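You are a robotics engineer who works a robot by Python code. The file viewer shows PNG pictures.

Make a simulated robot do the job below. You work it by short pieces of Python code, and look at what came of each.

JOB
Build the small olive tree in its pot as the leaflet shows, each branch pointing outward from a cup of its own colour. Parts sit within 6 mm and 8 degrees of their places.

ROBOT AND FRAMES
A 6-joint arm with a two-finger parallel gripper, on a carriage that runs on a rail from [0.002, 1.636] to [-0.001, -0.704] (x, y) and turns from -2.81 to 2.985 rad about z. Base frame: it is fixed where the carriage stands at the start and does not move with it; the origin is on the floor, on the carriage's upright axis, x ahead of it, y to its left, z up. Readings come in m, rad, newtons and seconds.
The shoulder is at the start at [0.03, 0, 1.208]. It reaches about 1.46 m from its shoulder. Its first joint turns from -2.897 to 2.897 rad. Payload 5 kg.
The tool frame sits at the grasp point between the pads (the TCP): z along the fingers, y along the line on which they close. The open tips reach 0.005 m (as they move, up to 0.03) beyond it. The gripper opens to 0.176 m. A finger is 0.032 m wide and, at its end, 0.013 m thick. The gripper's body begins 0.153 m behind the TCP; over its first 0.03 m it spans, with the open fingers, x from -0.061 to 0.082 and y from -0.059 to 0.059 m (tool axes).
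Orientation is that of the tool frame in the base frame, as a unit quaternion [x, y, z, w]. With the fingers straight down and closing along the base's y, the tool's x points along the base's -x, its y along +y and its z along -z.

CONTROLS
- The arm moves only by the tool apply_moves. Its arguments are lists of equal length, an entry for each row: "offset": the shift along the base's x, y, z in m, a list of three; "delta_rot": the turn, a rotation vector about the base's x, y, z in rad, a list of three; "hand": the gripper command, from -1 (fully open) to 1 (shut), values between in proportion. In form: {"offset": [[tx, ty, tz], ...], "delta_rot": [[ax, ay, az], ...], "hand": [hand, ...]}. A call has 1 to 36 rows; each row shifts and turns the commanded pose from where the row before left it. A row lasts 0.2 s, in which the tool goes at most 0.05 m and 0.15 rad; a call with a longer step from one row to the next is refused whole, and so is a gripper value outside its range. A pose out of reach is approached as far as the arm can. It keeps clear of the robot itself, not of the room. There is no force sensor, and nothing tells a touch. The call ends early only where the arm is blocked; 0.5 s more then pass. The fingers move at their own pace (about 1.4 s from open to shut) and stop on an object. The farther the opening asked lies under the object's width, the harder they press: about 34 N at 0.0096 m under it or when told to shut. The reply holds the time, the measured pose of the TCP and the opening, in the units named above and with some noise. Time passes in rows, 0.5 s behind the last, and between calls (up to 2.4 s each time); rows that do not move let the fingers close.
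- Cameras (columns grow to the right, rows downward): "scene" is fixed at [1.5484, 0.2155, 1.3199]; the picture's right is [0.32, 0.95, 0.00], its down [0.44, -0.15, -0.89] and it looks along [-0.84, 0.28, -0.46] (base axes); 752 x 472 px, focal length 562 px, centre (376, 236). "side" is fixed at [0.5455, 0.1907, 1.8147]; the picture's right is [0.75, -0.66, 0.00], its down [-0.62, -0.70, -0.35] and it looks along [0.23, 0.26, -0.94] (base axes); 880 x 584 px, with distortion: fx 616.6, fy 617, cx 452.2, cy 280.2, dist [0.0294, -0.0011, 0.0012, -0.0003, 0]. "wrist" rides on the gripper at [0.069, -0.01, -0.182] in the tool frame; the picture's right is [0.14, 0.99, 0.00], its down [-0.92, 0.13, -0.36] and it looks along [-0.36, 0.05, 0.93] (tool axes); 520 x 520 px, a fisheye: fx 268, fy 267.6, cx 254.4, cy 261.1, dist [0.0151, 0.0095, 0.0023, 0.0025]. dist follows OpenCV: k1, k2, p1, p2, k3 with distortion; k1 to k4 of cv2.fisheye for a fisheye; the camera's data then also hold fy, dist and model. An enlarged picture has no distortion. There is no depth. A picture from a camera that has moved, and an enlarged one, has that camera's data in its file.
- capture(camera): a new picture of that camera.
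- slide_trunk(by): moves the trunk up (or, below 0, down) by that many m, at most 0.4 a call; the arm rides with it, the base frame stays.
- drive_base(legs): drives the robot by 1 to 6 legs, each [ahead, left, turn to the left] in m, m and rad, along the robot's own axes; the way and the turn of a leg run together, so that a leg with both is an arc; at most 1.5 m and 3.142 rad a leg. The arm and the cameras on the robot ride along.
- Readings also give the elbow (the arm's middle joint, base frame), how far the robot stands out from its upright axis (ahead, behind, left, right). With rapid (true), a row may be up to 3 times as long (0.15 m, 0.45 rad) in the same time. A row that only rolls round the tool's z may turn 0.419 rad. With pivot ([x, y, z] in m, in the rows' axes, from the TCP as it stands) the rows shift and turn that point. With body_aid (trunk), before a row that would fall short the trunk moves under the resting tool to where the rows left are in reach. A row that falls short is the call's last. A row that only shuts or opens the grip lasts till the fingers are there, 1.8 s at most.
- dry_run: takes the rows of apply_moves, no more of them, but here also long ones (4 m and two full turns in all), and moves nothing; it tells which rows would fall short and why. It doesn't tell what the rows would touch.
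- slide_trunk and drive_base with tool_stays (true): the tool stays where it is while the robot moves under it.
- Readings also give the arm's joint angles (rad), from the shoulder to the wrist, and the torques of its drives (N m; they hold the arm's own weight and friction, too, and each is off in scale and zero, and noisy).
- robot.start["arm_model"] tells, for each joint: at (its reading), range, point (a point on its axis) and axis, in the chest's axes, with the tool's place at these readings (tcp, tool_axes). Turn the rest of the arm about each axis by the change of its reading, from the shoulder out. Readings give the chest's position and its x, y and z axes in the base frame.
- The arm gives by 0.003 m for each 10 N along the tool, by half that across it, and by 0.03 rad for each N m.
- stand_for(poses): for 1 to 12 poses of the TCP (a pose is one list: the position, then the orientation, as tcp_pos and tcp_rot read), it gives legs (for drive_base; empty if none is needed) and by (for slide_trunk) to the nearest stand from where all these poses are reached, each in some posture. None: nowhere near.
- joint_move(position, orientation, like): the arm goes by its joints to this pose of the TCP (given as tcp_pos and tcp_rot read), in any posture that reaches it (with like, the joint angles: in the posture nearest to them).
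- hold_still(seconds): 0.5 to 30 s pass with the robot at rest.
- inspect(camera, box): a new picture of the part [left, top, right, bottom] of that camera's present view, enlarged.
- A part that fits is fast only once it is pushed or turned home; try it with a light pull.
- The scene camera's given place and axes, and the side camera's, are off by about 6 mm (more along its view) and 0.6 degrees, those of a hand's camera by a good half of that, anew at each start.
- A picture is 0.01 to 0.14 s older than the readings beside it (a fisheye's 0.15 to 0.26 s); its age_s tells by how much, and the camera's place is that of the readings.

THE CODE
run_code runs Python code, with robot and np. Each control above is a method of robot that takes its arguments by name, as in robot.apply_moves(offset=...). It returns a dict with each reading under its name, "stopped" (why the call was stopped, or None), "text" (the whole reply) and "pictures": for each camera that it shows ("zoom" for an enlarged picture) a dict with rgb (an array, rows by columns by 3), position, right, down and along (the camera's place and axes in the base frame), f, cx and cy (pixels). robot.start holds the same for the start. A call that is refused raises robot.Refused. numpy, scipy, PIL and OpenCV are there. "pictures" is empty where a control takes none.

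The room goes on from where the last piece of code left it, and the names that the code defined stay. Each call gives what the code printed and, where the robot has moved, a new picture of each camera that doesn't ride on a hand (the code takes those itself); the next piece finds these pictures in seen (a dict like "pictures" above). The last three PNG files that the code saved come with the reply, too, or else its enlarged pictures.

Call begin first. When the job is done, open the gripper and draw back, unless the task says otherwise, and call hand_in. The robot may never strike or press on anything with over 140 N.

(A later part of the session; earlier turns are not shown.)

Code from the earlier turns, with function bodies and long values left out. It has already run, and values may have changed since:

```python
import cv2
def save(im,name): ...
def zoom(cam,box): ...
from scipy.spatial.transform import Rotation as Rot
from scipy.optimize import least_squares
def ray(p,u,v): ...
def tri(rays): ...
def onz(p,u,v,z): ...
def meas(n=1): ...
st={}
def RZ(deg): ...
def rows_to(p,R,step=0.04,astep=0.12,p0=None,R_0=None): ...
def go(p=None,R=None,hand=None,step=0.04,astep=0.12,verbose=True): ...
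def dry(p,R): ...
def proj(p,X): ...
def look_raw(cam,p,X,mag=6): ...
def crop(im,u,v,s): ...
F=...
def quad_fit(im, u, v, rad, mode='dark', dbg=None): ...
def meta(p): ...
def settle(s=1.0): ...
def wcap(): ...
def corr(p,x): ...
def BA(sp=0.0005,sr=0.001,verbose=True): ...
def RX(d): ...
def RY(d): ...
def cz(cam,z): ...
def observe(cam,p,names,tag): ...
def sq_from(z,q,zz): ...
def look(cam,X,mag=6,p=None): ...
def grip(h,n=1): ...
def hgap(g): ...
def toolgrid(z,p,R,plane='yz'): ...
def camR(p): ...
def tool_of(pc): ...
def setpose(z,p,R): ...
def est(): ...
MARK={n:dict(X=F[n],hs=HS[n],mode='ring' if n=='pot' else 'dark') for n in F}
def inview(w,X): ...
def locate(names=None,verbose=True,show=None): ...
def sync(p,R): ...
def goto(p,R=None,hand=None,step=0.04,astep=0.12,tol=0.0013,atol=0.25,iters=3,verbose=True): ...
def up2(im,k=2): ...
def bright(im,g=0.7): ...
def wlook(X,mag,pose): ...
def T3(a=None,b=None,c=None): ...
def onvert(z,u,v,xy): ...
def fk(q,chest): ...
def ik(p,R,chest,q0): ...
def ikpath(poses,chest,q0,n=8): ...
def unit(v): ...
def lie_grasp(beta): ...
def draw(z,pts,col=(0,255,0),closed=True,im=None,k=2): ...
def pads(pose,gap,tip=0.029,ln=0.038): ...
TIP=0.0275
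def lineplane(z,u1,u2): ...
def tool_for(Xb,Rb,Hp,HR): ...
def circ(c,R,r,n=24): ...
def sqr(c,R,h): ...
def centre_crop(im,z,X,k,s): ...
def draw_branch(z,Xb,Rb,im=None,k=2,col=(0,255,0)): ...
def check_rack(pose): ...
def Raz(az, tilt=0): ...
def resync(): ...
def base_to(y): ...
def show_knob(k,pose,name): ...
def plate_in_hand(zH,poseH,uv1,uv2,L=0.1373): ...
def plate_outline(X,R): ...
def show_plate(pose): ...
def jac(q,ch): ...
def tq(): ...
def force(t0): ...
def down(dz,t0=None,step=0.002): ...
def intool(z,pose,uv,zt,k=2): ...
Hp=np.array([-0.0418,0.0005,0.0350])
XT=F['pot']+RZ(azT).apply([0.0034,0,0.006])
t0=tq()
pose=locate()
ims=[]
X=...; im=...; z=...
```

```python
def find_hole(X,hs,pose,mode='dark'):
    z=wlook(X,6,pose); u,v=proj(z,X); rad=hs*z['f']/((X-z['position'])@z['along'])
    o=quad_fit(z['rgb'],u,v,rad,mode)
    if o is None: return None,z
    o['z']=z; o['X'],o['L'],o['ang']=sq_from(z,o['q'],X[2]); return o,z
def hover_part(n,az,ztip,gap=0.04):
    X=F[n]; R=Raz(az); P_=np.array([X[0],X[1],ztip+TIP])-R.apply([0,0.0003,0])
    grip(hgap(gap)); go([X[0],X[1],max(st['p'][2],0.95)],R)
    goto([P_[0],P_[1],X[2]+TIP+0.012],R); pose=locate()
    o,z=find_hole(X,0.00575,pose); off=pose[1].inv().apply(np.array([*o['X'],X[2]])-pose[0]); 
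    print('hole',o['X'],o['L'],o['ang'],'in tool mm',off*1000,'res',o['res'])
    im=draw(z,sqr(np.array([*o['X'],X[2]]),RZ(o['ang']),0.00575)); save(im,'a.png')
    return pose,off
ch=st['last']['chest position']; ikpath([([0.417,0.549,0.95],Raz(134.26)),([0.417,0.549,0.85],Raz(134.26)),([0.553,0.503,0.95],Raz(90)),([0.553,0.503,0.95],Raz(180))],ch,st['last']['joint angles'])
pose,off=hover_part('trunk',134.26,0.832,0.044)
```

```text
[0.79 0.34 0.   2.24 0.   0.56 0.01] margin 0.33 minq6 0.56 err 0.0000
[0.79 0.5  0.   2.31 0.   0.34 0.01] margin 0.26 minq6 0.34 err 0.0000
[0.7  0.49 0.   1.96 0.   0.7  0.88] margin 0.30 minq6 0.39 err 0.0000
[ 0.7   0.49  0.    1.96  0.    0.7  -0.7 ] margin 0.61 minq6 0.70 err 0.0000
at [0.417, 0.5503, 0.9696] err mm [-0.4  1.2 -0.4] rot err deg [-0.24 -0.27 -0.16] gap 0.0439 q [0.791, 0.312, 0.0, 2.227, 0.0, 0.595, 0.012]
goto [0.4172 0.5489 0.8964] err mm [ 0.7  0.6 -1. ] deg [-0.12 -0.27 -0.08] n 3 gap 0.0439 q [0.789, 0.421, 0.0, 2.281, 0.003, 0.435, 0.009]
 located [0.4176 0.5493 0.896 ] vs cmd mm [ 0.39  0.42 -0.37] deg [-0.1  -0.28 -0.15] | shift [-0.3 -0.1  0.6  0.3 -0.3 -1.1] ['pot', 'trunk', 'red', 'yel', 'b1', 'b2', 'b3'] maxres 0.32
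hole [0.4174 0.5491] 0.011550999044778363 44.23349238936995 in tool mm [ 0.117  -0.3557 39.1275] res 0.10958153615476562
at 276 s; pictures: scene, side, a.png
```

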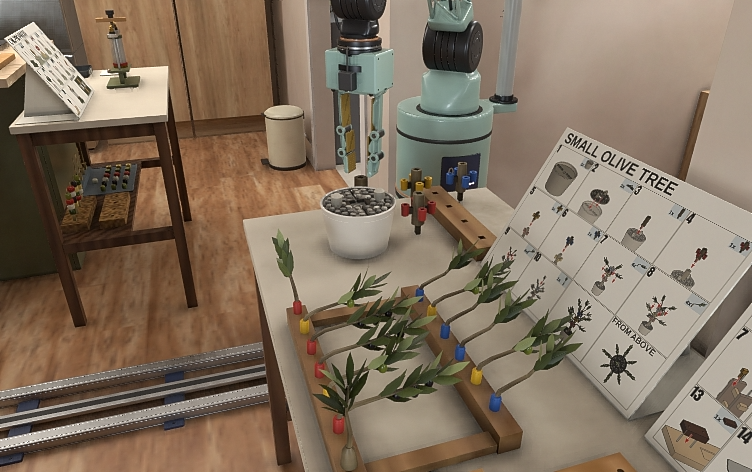

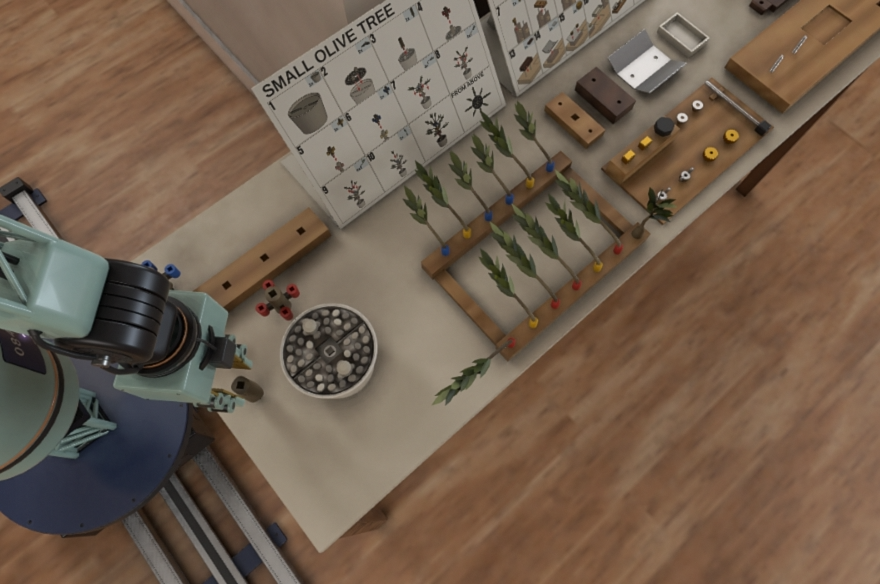

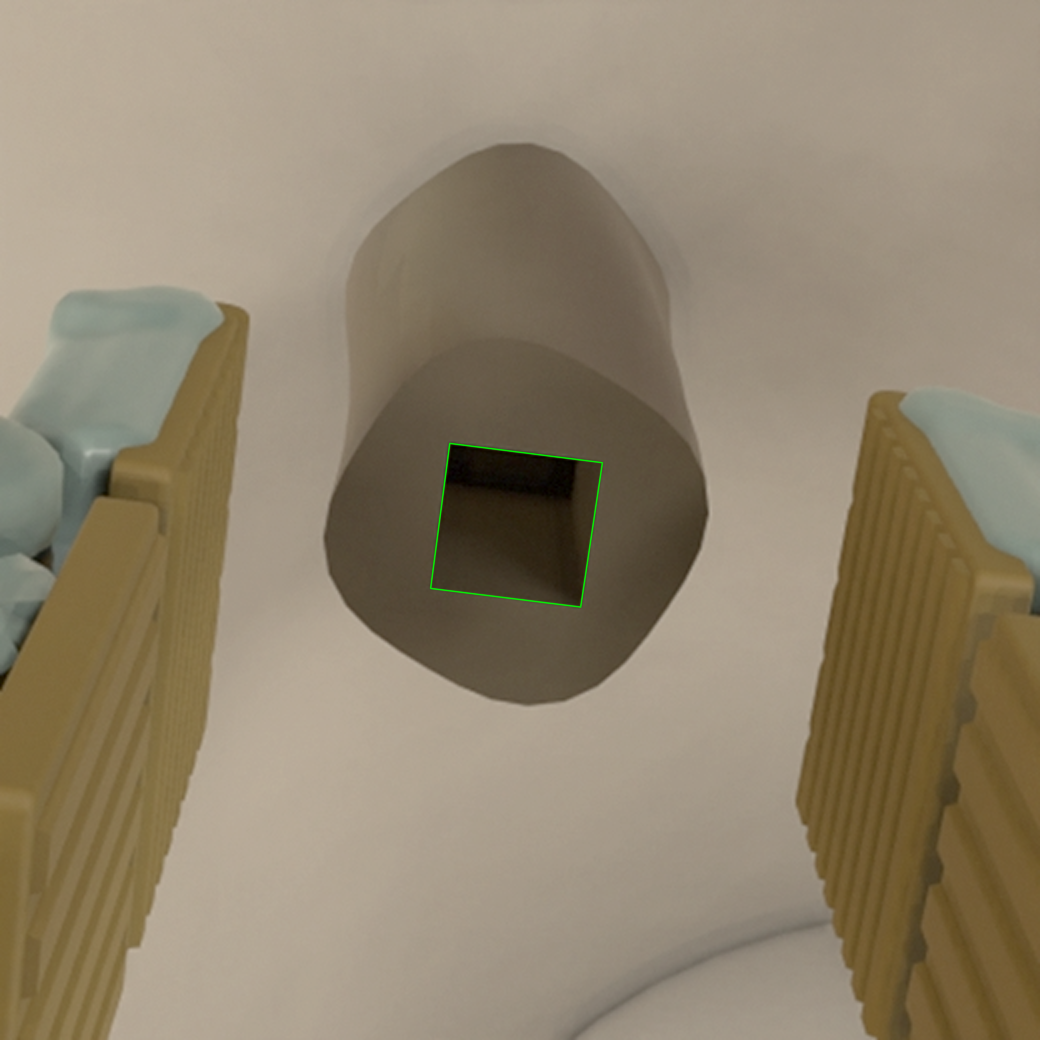

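```python
def take(off,dz,g1,lift=0.13):
    go(st['p']+st['R'].apply([off[0],off[1]-0.0003,0])+[0,0,-dz],step=0.008); settle(0.7); t0=tq()
    r=grip(hgap(g1)); r=grip(1); r=settle(0.7); print('gap',r['finger_gap'],force(t0),est()[0])
    go(st['p']+[0,0,0.02],step=0.005,verbose=False); go(st['p']+[0,0,lift-0.02],step=0.03); r=settle(1); print('gap',r['finger_gap'])
take(off,0.040,0.033); MARK.pop('trunk')
pe,Re,w=est(); X=pe+Re.apply([0,0,0.0]); o,z=find_hole(X,0.00575,(pe,Re)); print(o['L'],o['ang'],Re.as_euler('zyx',degrees=True)); save(up2(bright(z['rgb'])),'a.png')
go([0.55,0.50,1.0],Raz(180)); settle(1)
z=look('scene',st['p']+[0,0,-0.05],6); save(up2(bright(z['rgb'])),'b.png')
```

```text
at [0.4174, 0.548, 0.8545] err mm [ 0.8 -0.5 -1.9] rot err deg [-0.13 -0.32 -0.16] gap 0.0439 q [0.792, 0.487, 0.0, 2.304, 0.005, 0.347, 0.003]
gap 0.0286 [0.4 0.4 0.3] [0.417  0.5489 0.8545]
at [0.4166, 0.5487, 0.9862] err mm [-0.   0.2 -0.2] rot err deg [-0.09 -0.21  0.2 ] gap 0.0286 q [0.791, 0.291, 0.0, 2.213, 0.002, 0.63, 0.002]
gap 0.0286
0.011659723423248503 44.18590955973815 [-134.4231    0.314   179.8719]
at [0.5517, 0.5021, 0.9995] err mm [ 1.7  2.1 -0.5] rot err deg [-0.11 -0.11  0.  ] gap 0.0286 q [0.698, 0.433, 0.0, 1.92, 0.0, 0.785, -0.696]
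at 287 s; pictures: scene, side, a.png, b.png
```

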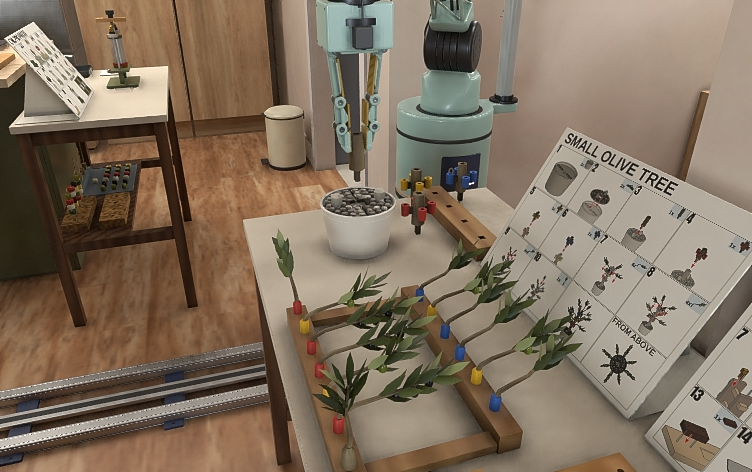

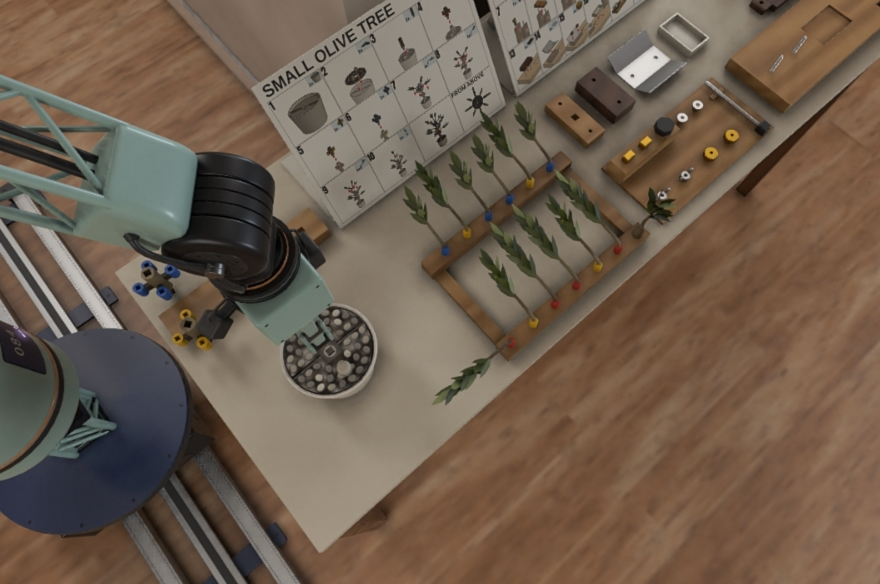

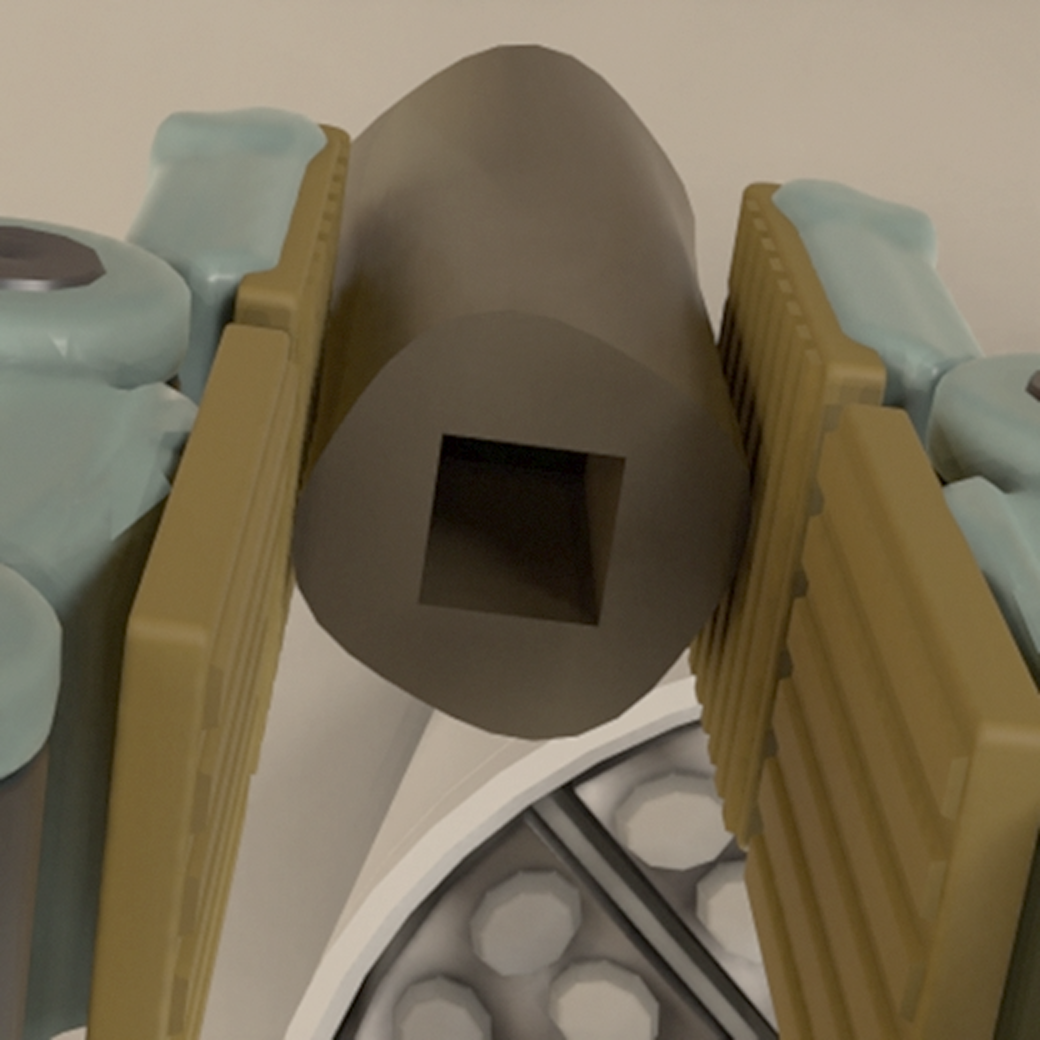

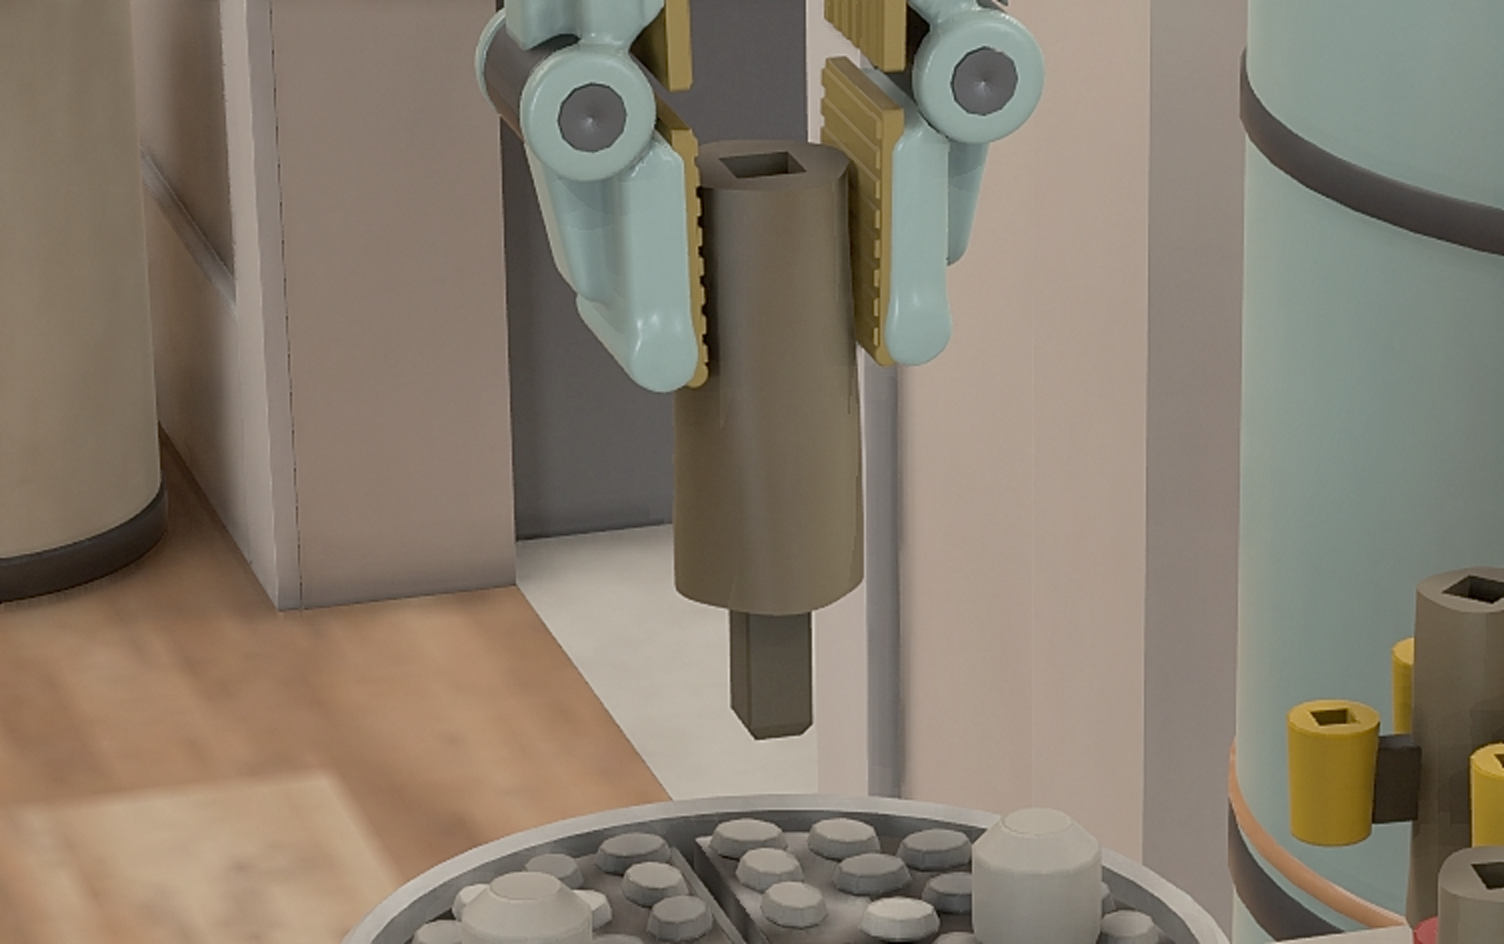

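```python
from scipy.ndimage import map_coordinates, gaussian_filter
from scipy.spatial import ConvexHull
def projN(z,X):
    d=np.asarray(X)-z['position']; a=d@z['along']
    return np.stack([z['cx']+z['f']*(d@z['right'])/a,z['cy']+z['f']*(d@z['down'])/a],-1)
def ring(h,zz,b=0.0004): return [[sx*x,sy*y,zz] for sx in(1,-1) for sy in(1,-1) for x,y in((h,h-b),(h-b,h))]
def cyl(r,zz,n=32): return [[r*np.cos(t),r*np.sin(t),zz] for t in np.linspace(0,2*np.pi,n,endpoint=False)]
def feat(im,kind):
    f=im.astype(float); R_,G_,B_=f[...,0],f[...,1],f[...,2]; s=f.sum(2)+30
    v={'dark':lambda:-np.log(s),'red':lambda:4*(R_-G_)/s,'yel':lambda:2*(R_+G_-2*B_)/s+0.5*np.log(s),'blue':lambda:3*(B_-R_)/s}[kind]()
    return gaussian_filter(v,0.8)
def finger_hulls(z,pose,gap):
    p,R=pose; H=[]
    for s in(1,-1):
        for (y0,y1,z0,z1,w_) in [(0,0.014,-0.005,TIP+0.0005,0.0165),(0,0.022,-0.005,0.018,0.009),(0,0.030,-0.078,-0.001,0.0175)]:
            V=np.array([p+R.apply([x,0.0003+s*(gap/2+y),zz]) for x in(-w_,w_) for y in(y0,y1) for zz in(z0,z1)])
            uv=projN(z,V).astype(np.float32); H.append((cv2.convexHull(uv),s))
    return H
def edge_meas(view,shape,Xw,Rw,rad):
    z=view['z']; V=shape['V']; uv=projN(z,Xw+Rw.apply(V)); idx=ConvexHull(uv).vertices; c=uv[idx].mean(0); out=[]
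    key=shape['kind']; 
    if key not in view: view[key]=feat(z['rgb'],key)
    f=view[key]; sc=z['f']/((Xw-z['position'])@z['along']); R_=max(2.5,rad*sc); ss=np.arange(-R_-1,R_+1.01,0.25)
    occ=[]
    if view.get('pose') is not None and shape.get('fingers',True):
        camt=view['pose'][1].inv().apply(z['position']-view['pose'][0])
        occ=[h for h,s in finger_hulls(z,view['pose'],view['gap'])]
    for Vo in shape.get('occ',[]): occ.append(cv2.convexHull(projN(z,Xw+Rw.apply(Vo)).astype(np.float32)))
    acc=0.0; stp=max(2,0.0006*sc)
    for i,j in zip(idx,np.roll(idx,-1)):
        L=np.linalg.norm(uv[j]-uv[i]); 
        if L<1e-6: continue
        t=(uv[j]-uv[i])/L; n=np.array([t[1],-t[0]]); n*=np.sign(n@(uv[i]-c))
        while acc<L:
            fr=acc/L; acc+=stp; Pm=V[i]*(1-fr)+V[j]*fr; q=uv[i]*(1-fr)+uv[j]*fr
            if not shape['use'](Pm): continue
            if not(3<q[0]<f.shape[1]-3 and 3<q[1]<f.shape[0]-3): continue
            if any(cv2.pointPolygonTest(h,(float(q[0]),float(q[1])),True)>-0.0005*sc for h in occ): continue
            P_=q+ss[:,None]*n; pr=map_coordinates(f,[P_[:,1]-0.5,P_[:,0]-0.5],order=1,mode='nearest'); g=-np.gradient(pr)*4
            k=np.argmax(g*(1-0.35*(ss/R_)**2))
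            if g[k]<0.035 or k<3 or k>len(ss)-4: continue
            lo,hi=max(0,k-5),k+6; wv=np.clip(g[lo:hi]-0.6*g[k],0,None); s0=ss[lo:hi]@wv/wv.sum()
            out.append((Pm,n,q+n*s0,sc))
        acc-=L
    return out
def fit_hand(views,shapes,Hp,HR,sig=(0.003,0.003,0.003,0.05,0.05,0.05),quad=None,rads=(0.002,0.0012,0.0007),verbose=True):
    nv=len(views); x=np.zeros(6+3*nv)
    def place(x,k):
        v=views[k]; p,R=v['pose']; Rb=R*HR*Rot.from_rotvec(x[3:6]); return p+R.apply(Hp+HR.apply(x[:3]))+x[6+3*k:9+3*k],Rb
    for rad in rads:
        M=[]
        for k,v in enumerate(views):
            Xw,Rw=place(x,k); m=[e for sh in shapes if v['cam'] in sh.get('cams',('scene','side','wrist')) for e in edge_meas(v,sh,Xw,Rw,rad)]
            M.append([np.array(a) for a in zip(*m)] if m else None)
        def res(x):
            out=[]
            for k,v in enumerate(views):
                Xw,Rw=place(x,k)
                if M[k] is not None:
                    Pm,n,q,sc=M[k]; out.append(((projN(v['z'],Xw+Rw.apply(Pm))-q)*n).sum(1)/sc/0.00015)
                if v.get('quad') is not None:
                    uv=projN(v['z'],Xw+Rw.apply(quad)); qq=v['quad']+0.5; sc=v['z']['f']/((Xw+Rw.apply(quad[0])-v['z']['position'])@v['z']['along'])
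                    o=[np.argmin(np.linalg.norm((qq-qq.mean(0))-(u-uv.mean(0)),axis=1)) for u in uv]; out.append(((uv-qq[o])/sc/0.00007).ravel())
            return np.concatenate(out) if out else np.zeros(0)
        def full(x):
            r=res(x); r=np.sign(r)*np.sqrt(2*np.log1p(r*r/2))
            return np.concatenate([r,x[:6]/np.array(sig)]+[x[6+3*k:9+3*k]/v['sig'] for k,v in enumerate(views)])
        s=least_squares(full,x,x_scale=0.001); x=s.x
    sd=np.sqrt(np.diag(np.linalg.inv(s.jac.T@s.jac)))
    if verbose: print('fit d mm',np.round(x[:3]*1000,2),'deg',np.round(np.degrees(x[3:6]),2),'sd',np.round(sd[:3]*1000,2),np.round(np.degrees(sd[3:6]),2),'view shifts',np.round(x[6:].reshape(-1,3)*1000,1).tolist(),'n',[0 if m is None else len(m[0]) for m in M],'med res mm %.3f'%(np.median(np.abs(res(x)))*0.15))
    tiles=[]
    for k,v in enumerate(views):
        Xw,Rw=place(x,k); z=v['z']; sc=z['f']/((Xw-z['position'])@z['along']); kk=v.get('ppm',7000)/sc; im=up2(bright(z['rgb']),kk); kk=im.shape[1]/z['rgb'].shape[1]
        for sh in shapes:
            W_=Xw+Rw.apply(sh['V']); idx=ConvexHull(projN(z,W_)).vertices; im=draw(z,W_[idx],im=im,k=kk)
        if quad is not None: im=draw(z,Xw+Rw.apply(quad),im=im,k=kk)
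        if M[k] is not None:
            for q in M[k][2]: cv2.circle(im,(int(q[0]*kk),int(q[1]*kk)),1,(255,0,255),-1)
        for pts in v.get('extra',[]): im=draw(z,pts,(0,255,255),im=im,k=kk)
        tiles.append(centre_crop(im,z,Xw+Rw.apply(v.get('focus',[0,0,0])),kk,240))
    return Hp+HR.apply(x[:3]),HR*Rot.from_rotvec(x[3:6]),tiles,[place(x,k) for k in range(nv)]
HB=0.0725
PEG=dict(V=np.array(ring(0.0054,0.0)+ring(0.0054,-0.0225)+ring(0.004,-0.024)),kind='dark',use=lambda P:P[2]<-0.007,cams=('scene',))
TOPQ=np.array([[x*0.00575,y*0.00575,HB] for x,y in[(1,1),(-1,1),(-1,-1),(1,-1)]])
def view(cam,pose,X,sig=0.0003,**kw):
    z=wlook(X,6,pose) if cam=='wrist' else look(cam,X)
    return dict(cam=cam,z=z,pose=pose,gap=st['last']['finger_gap'],sig=1e-6 if cam=='wrist' else sig,**kw)
def hand_trunk(Hp,HR,azs,p):
    views=[]
    for i,az in enumerate(azs):
        go(p,Raz(az),verbose=False); settle(1.2); pose=locate()
        Xs=pose[0]+pose[1].apply(Hp); views.append(view('scene',pose,Xs+[0,0,0.02],focus=[0,0,-0.005]))
    Xt=pose[0]+pose[1].apply(Hp+HR.apply([0,0,HB])); o,z=find_hole(Xt,0.00575,pose)
    views.append(dict(cam='wrist',z=z,pose=pose,gap=st['last']['finger_gap'],sig=1e-6,quad=o['q'],focus=[0,0,HB]))
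    Hp,HR,tiles,pl=fit_hand(views,[PEG],Hp,HR,quad=TOPQ,rads=(0.003,0.0015,0.0007)); save(np.hstack(tiles),'a.png')
    return Hp,HR,pose
HR0=Rot.from_matrix(np.diag([1,-1,-1.0]))
Hp,HR,pose=hand_trunk(np.array([0,0.0003,-0.002+HB]),HR0,(90,180),[0.553,0.503,0.99]); print(Hp)
```

```text
located [0.5523 0.5033 0.9882] vs cmd mm [-0.66  0.25 -1.84] deg [-0.33  0.11  0.29] | shift [-1.  -0.4  0.5  0.7  1.1 -0.8] ['red', 'b1', 'b2', 'b3'] maxres 0.3
 located [0.5534 0.5039 0.9883] vs cmd mm [ 0.38  0.88 -1.71] deg [ 0.   -0.27 -0.17] | shift [-0.3 -0.5  0.1  0.   0.1  0.6] ['red', 'yel', 'b1', 'b2', 'b3'] maxres 0.14
fit d mm [ 0.06 -0.06  0.33] deg [-0.1  -0.13  2.15] sd [0.2  0.2  0.23] [0.16 0.18 0.3 ] view shifts [[0.0, 0.0, -0.1], [-0.0, 0.0, 0.1], [0.0, -0.0, -0.0]] n [68, 68, 0] med res mm 0.054
[0.0001 0.0004 0.0702]
at 296 s; pictures: scene, side, a.png
```

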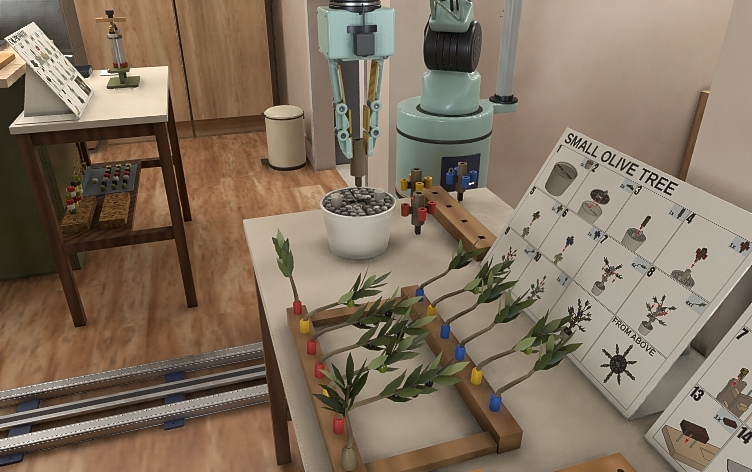

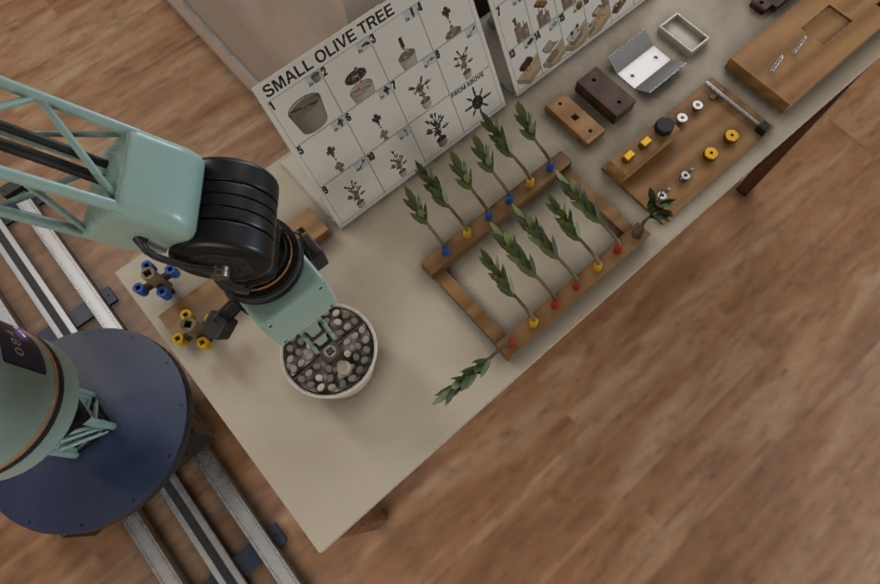

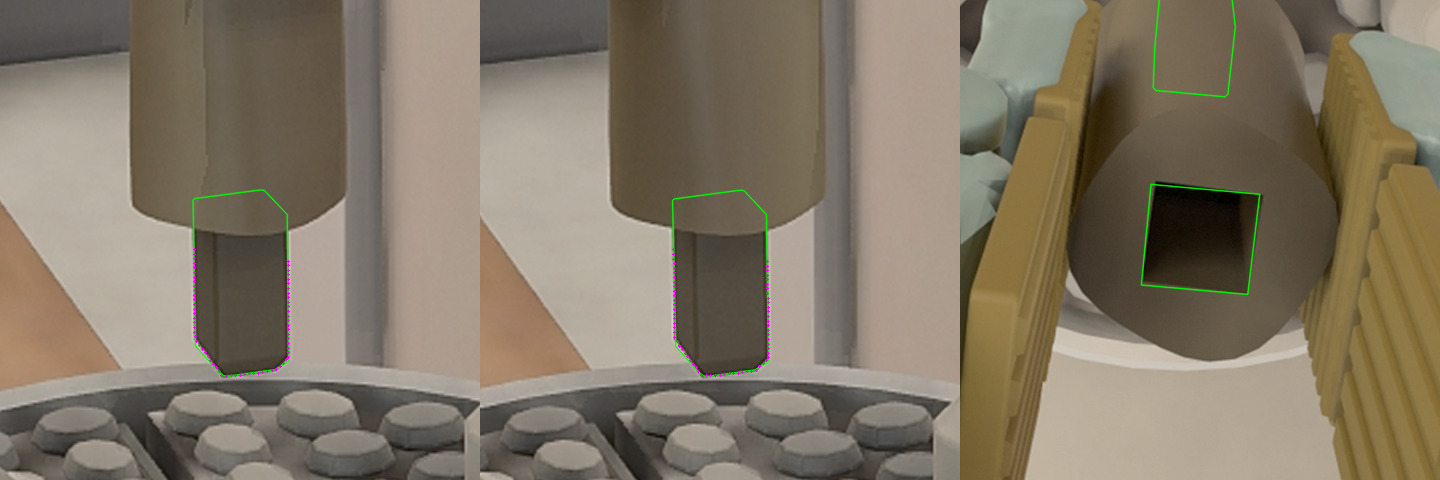

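```python
PEG['V']=np.array(ring(0.00528,0.0)+ring(0.00528,-0.0225)+ring(0.0039,-0.024))
Hp,HR,pose=hand_trunk(np.array([0,0.0003,-0.002+HB]),HR0,(90,180),[0.553,0.503,0.99]); print(Hp)
def servo(Xt,Rt,Hp,HR,tol=0.0005,n=5,loc=None):
    loc=loc or (lambda:locate(verbose=False))
    p,R=tool_for(Xt,Rt,Hp,HR); go(p,R,step=0.012,verbose=False)
    for i in range(n):
        settle(1.0); pose=loc(); X=pose[0]+pose[1].apply(Hp); e=X-Xt; a=(pose[1]*R.inv()).as_rotvec()
        print('  servo err mm',np.round(e*1000,2),'deg',np.round(np.degrees(a),2))
        if (np.abs(e[:2]).max()<tol and abs(e[2])<0.0015 and np.linalg.norm(a)<0.006) or i==n-1: break
        g=1.0 if i==0 else 0.7
        dR=Rot.from_rotvec(-a*g) if np.linalg.norm(a)>0.003 else Rot.identity()
        lever=X-pose[0]; dp=-e*g*np.array([1,1,1 if abs(e[2])>0.001 else 0])-(dR.apply(lever)-lever)
        go(st['p']+dp,dR*st['R'],verbose=False)
    return pose
sync(*pose)
pose=servo(F['pot']+[0,0,0.028],RZ(180.29),Hp,HR)
def check_trunk(pose,Xh,ang):
    Xs=pose[0]+pose[1].apply(Hp); vs=[view(c,pose,Xs,focus=[0,0,-0.02],extra=[sqr(Xh,RZ(ang),0.00575)],ppm=9000) for c in('scene','side')]
    a,b,tiles,pl=fit_hand(vs,[PEG],Hp,HR,sig=(0.0003,0.0003,0.0003,0.002,0.002,0.002),rads=(0.0015,0.0007)); save(np.hstack(tiles),'b.png'); print('scene-fit offset mm',(pl[0][0]-Xh)*1000)
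check_trunk(pose,F['pot'],0.29)
```

```text
located [0.5523 0.5038 0.9885] vs cmd mm [-0.68  0.81 -1.54] deg [-0.24  0.17  0.38] | shift [-1.1 -0.7  0.5  0.7  1.   0. ] ['red', 'b1', 'b2', 'b3'] maxres 0.27
 located [0.5543 0.504  0.9887] vs cmd mm [ 1.34  1.04 -1.29] deg [-0.03 -0.12 -0.13] | shift [-0.2  0.1  0.3  0.5 -0.7  0.6] ['red', 'yel', 'b1', 'b2', 'b3'] maxres 0.17
fit d mm [-0.07  0.16  0.23] deg [-0.14 -0.32  5.09] sd [0.2  0.2  0.23] [0.16 0.18 0.35] view shifts [[0.1, 0.2, -0.1], [0.0, 0.2, 0.1], [0.0, -0.0, -0.0]] n [67, 68, 0] med res mm 0.061
[-0.0001  0.0001  0.0703]
  servo err mm [-0.8   0.51 -0.89] deg [ 0.11 -0.19  0.41]
  servo err mm [-0.81  0.53 -1.08] deg [ 0.12 -0.19 -0.11]
  servo err mm [ 0.33 -0.64  0.08] deg [-0.2   0.4  -0.09]
  servo err mm [0.17 0.08 0.7 ] deg [ 0.14 -0.17 -0.1 ]
fit d mm [-0.   -0.11  0.06] deg [ 0.   -0.   -0.01] sd [0.28 0.22 0.23] [0.11 0.11 0.11] view shifts [[-0.0, 0.1, 0.1], [0.0, 0.0, 0.0]] n [48, 0] med res mm 0.075
scene-fit offset mm [ 0.1669  0.3012 28.832 ]
at 311 s; pictures: scene, side, a.png, b.png
```

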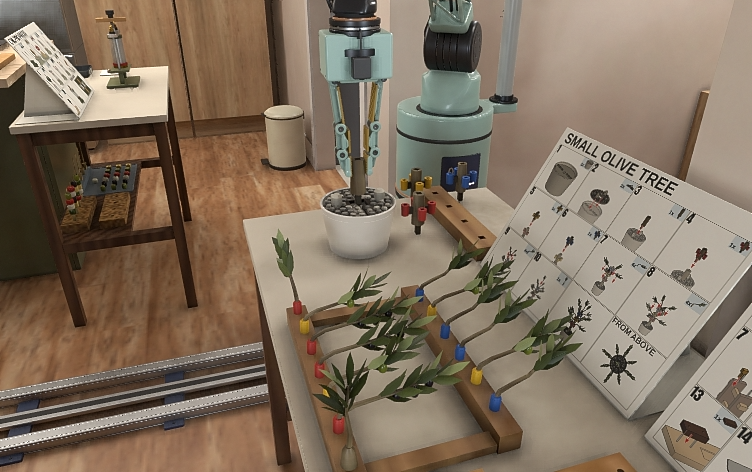

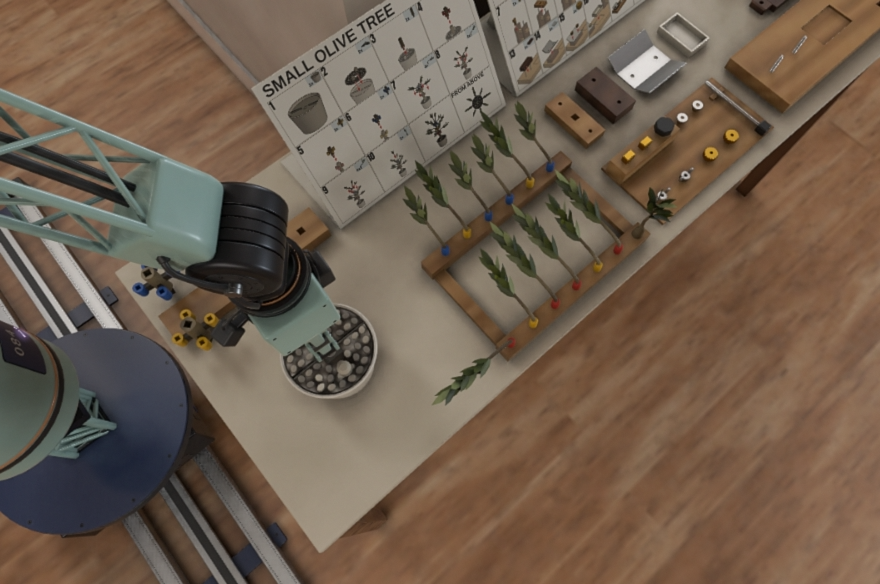

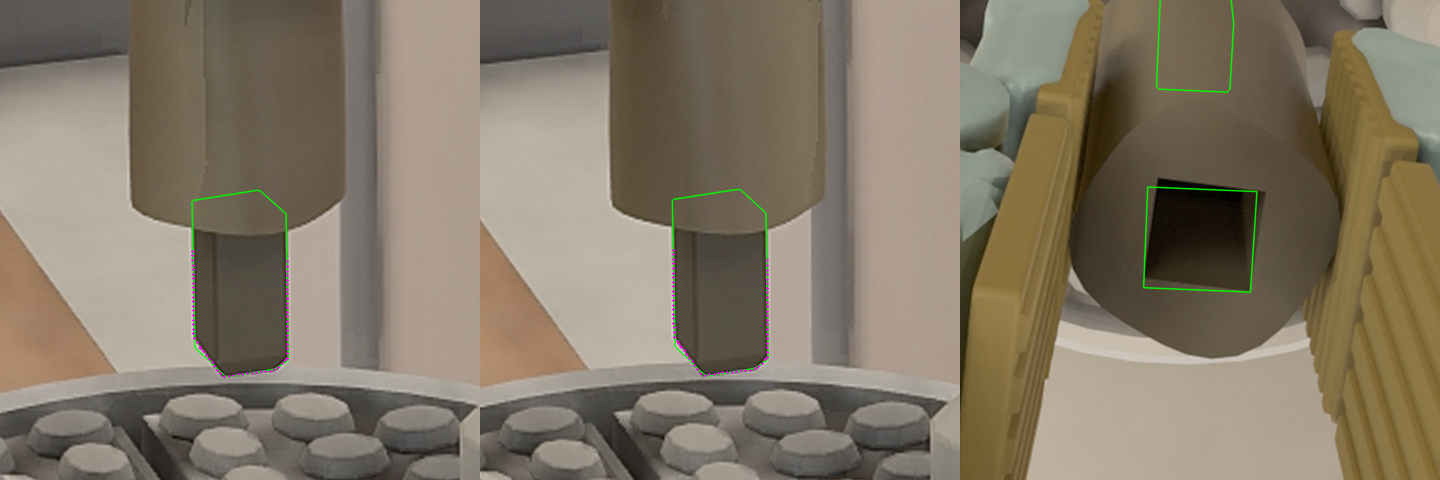

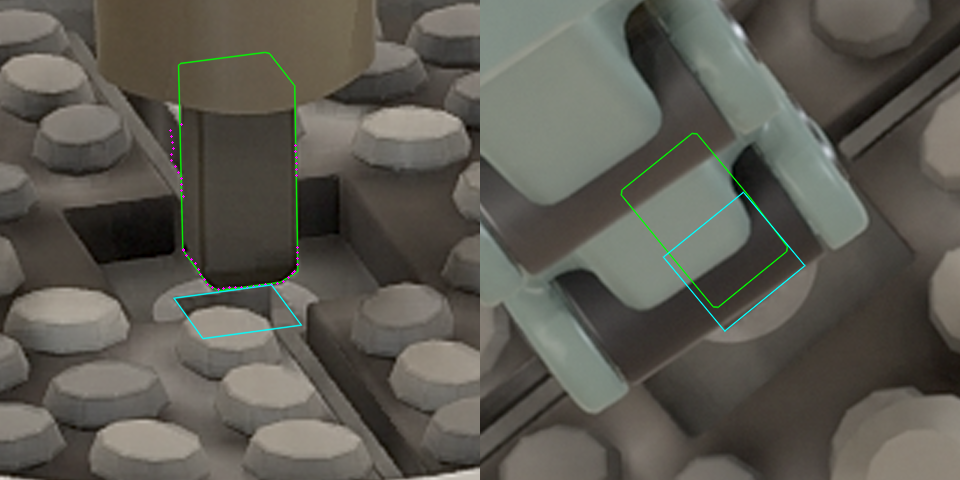

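```python
PEG['V']=np.array(ring(0.0055,0.0)+ring(0.0055,-0.0225)+ring(0.0041,-0.024))
go(st['p']+[0,0,0.04])
Hp,HR,pose=hand_trunk(np.array([0,0.0003,-0.002+HB]),HR0,(90,180),[0.553,0.503,0.99]); print(Hp)
def quad_yaw(pose,Hp,HR):
    Xt=pose[0]+pose[1].apply(Hp+HR.apply([0,0,HB])); o,z=find_hole(Xt,0.00575,pose); Rb=pose[1]*HR
    d=(o['ang']-Rb.as_euler('ZYX',degrees=True)[0]+45)%90-45; print('yaw by quad',round(d,2),'size',o['L']); return HR*RZ(d)
HR=quad_yaw(pose,Hp,HR)
sync(*pose)
pose=servo(F['pot']+[0,0,0.028],RZ(180.29),Hp,HR); check_trunk(pose,F['pot'],0.29)
```

```text
at [0.5532, 0.5004, 0.9903] err mm [-0.9 -2.3  0.5] rot err deg [ 0.3  -0.2   0.25] gap 0.0286 q [0.7, 0.443, 0.0, 1.927, 0.007, 0.766, -0.621]
 located [0.5507 0.5024 0.9889] vs cmd mm [-2.3  -0.59 -1.05] deg [-0.12 -0.17  0.1 ] | shift [-1.6 -0.2 -0.3  0.   1.3 -0.8] ['red', 'b1', 'b2', 'b3'] maxres 0.23
 located [0.5521 0.5026 0.9896] vs cmd mm [-0.88 -0.36 -0.39] deg [ 0.32 -0.15 -0.06] | shift [-0.2 -0.5 -0.   0.4 -0.2  0.5] ['red', 'yel', 'b1', 'b2', 'b3'] maxres 0.14
fit d mm [ 0.24 -0.16  0.42] deg [-0.05 -0.03  0.  ] sd [0.2  0.2  0.22] [0.16 0.17 0.19] view shifts [[-0.1, -0.2, 0.1], [-0.0, -0.1, -0.0], [-0.0, 0.0, -0.0]] n [69, 69, 0] med res mm 0.038
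[0.0002 0.0005 0.0701]
yaw by quad -0.22 size 0.011488092833188886
  servo err mm [-0.04  0.48  0.33] deg [-0.2  -0.23  0.41]
  servo err mm [ 0.12 -0.5  -0.08] deg [-0.01  0.3  -0.1 ]
fit d mm [-0.01  0.07  0.02] deg [-0.04  0.01  0.07] sd [0.28 0.22 0.23] [0.11 0.11 0.11] view shifts [[0.0, -0.1, 0.0], [0.0, 0.0, 0.0]] n [53, 0] med res mm 0.141
scene-fit offset mm [ 0.147  -0.6342 27.9533]
at 324 s; pictures: scene, side, a.png, b.png
```

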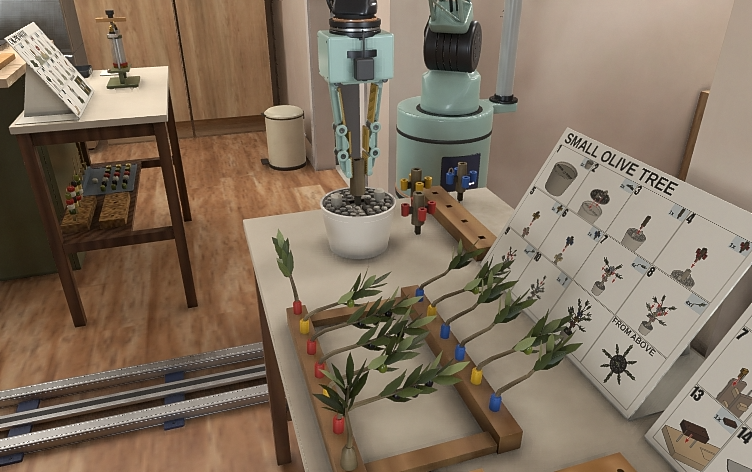

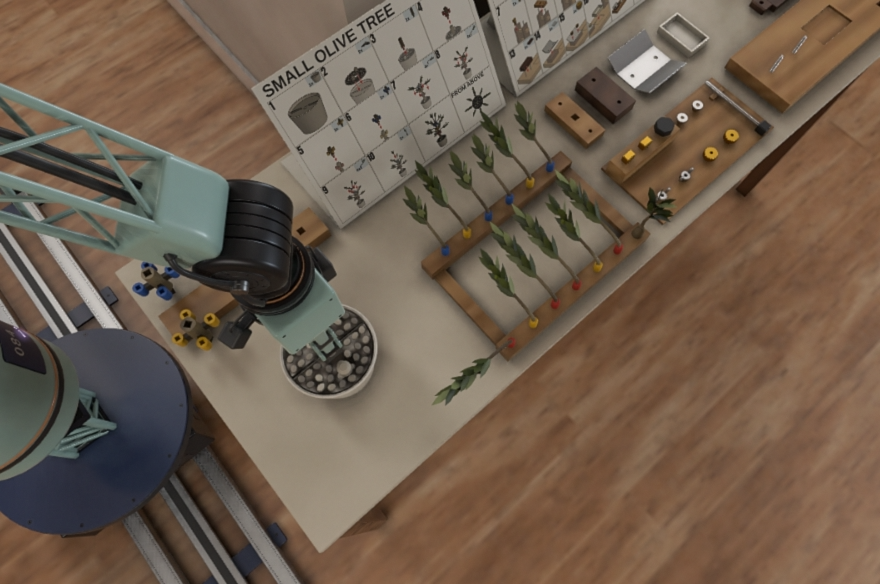

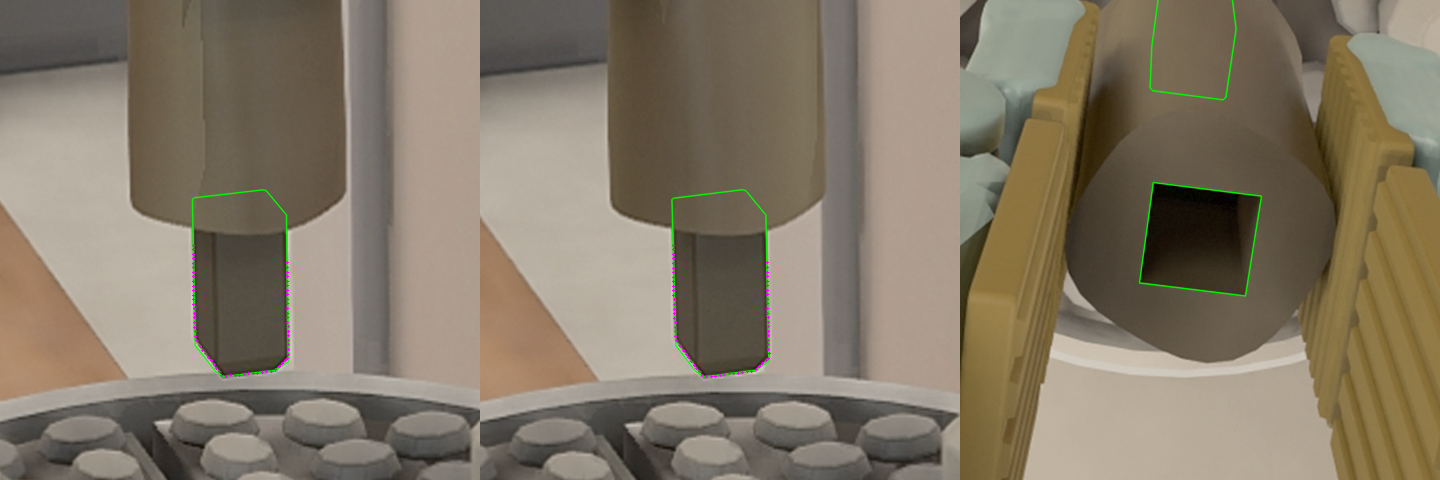

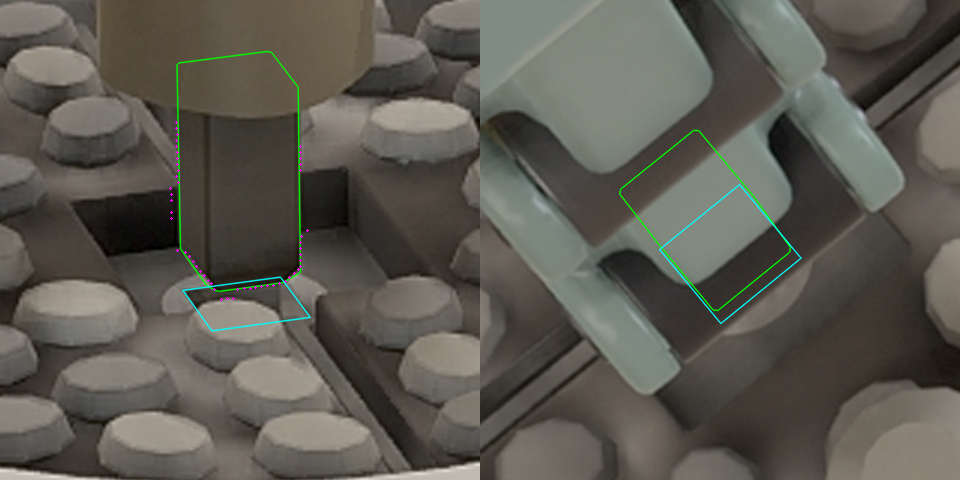

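```python
def push(Xh,Hp,fmax=12,stepz=0.003,n=14,t0=None):
    t0=tq() if t0 is None else t0
    for i in range(n):
        go(st['p']+[0,0,-stepz],step=0.0015,verbose=False); settle(0.5); pe,Re,w=est(); f=force(t0); e=(pe+Re.apply(Hp)-Xh)*1000
        print('  seat off mm',np.round(e,1),'F',f,'gap',st['last']['finger_gap'])
        if f[2]>fmax or np.hypot(*f[:2])>10: break
    return t0
go(st['p']+[0,0.0005,0],verbose=False); settle(0.6)
t0=push(F['pot'],Hp,fmax=10,n=11)
z=look('scene',F['pot']+[0,0,0.03]); save(up2(bright(z['rgb'])),'a.png')
```

```text
seat off mm [ 0.9  0.8 24.6] F [-0.  -0.2 -0.6] gap 0.0286
  seat off mm [ 0.8  0.3 20.4] F [-0.2 -0.1 -0.6] gap 0.0286
  seat off mm [-0.1 -0.4 17.9] F [ 0.3 -0.3 -0.3] gap 0.0286
  seat off mm [-1.5 -1.2 15.4] F [ 0.1 -0.2 -0. ] gap 0.0286
  seat off mm [-0.8 -0.4 12.4] F [ 0.1 -0.2  0.1] gap 0.0286
  seat off mm [-0.2  0.   9.1] F [-0.  -0.3  0. ] gap 0.0286
  seat off mm [-0.4 -0.3  6. ] F [ 0.1 -0.3 -0.3] gap 0.0286
  seat off mm [-0.8  0.1  2.8] F [-0.1 -0.2 -0.5] gap 0.0286
  seat off mm [ 0.1 -0.1  0.8] F [ 1.7 -0.2  0.2] gap 0.0286
  seat off mm [-0.5  0.5 -2.6] F [ 0.8 -0.6  2.3] gap 0.0286
  seat off mm [-0.5  0.6 -2.6] F [ 0.3 -0.   7.2] gap 0.0286
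at 338 s; pictures: scene, side, a.png
```

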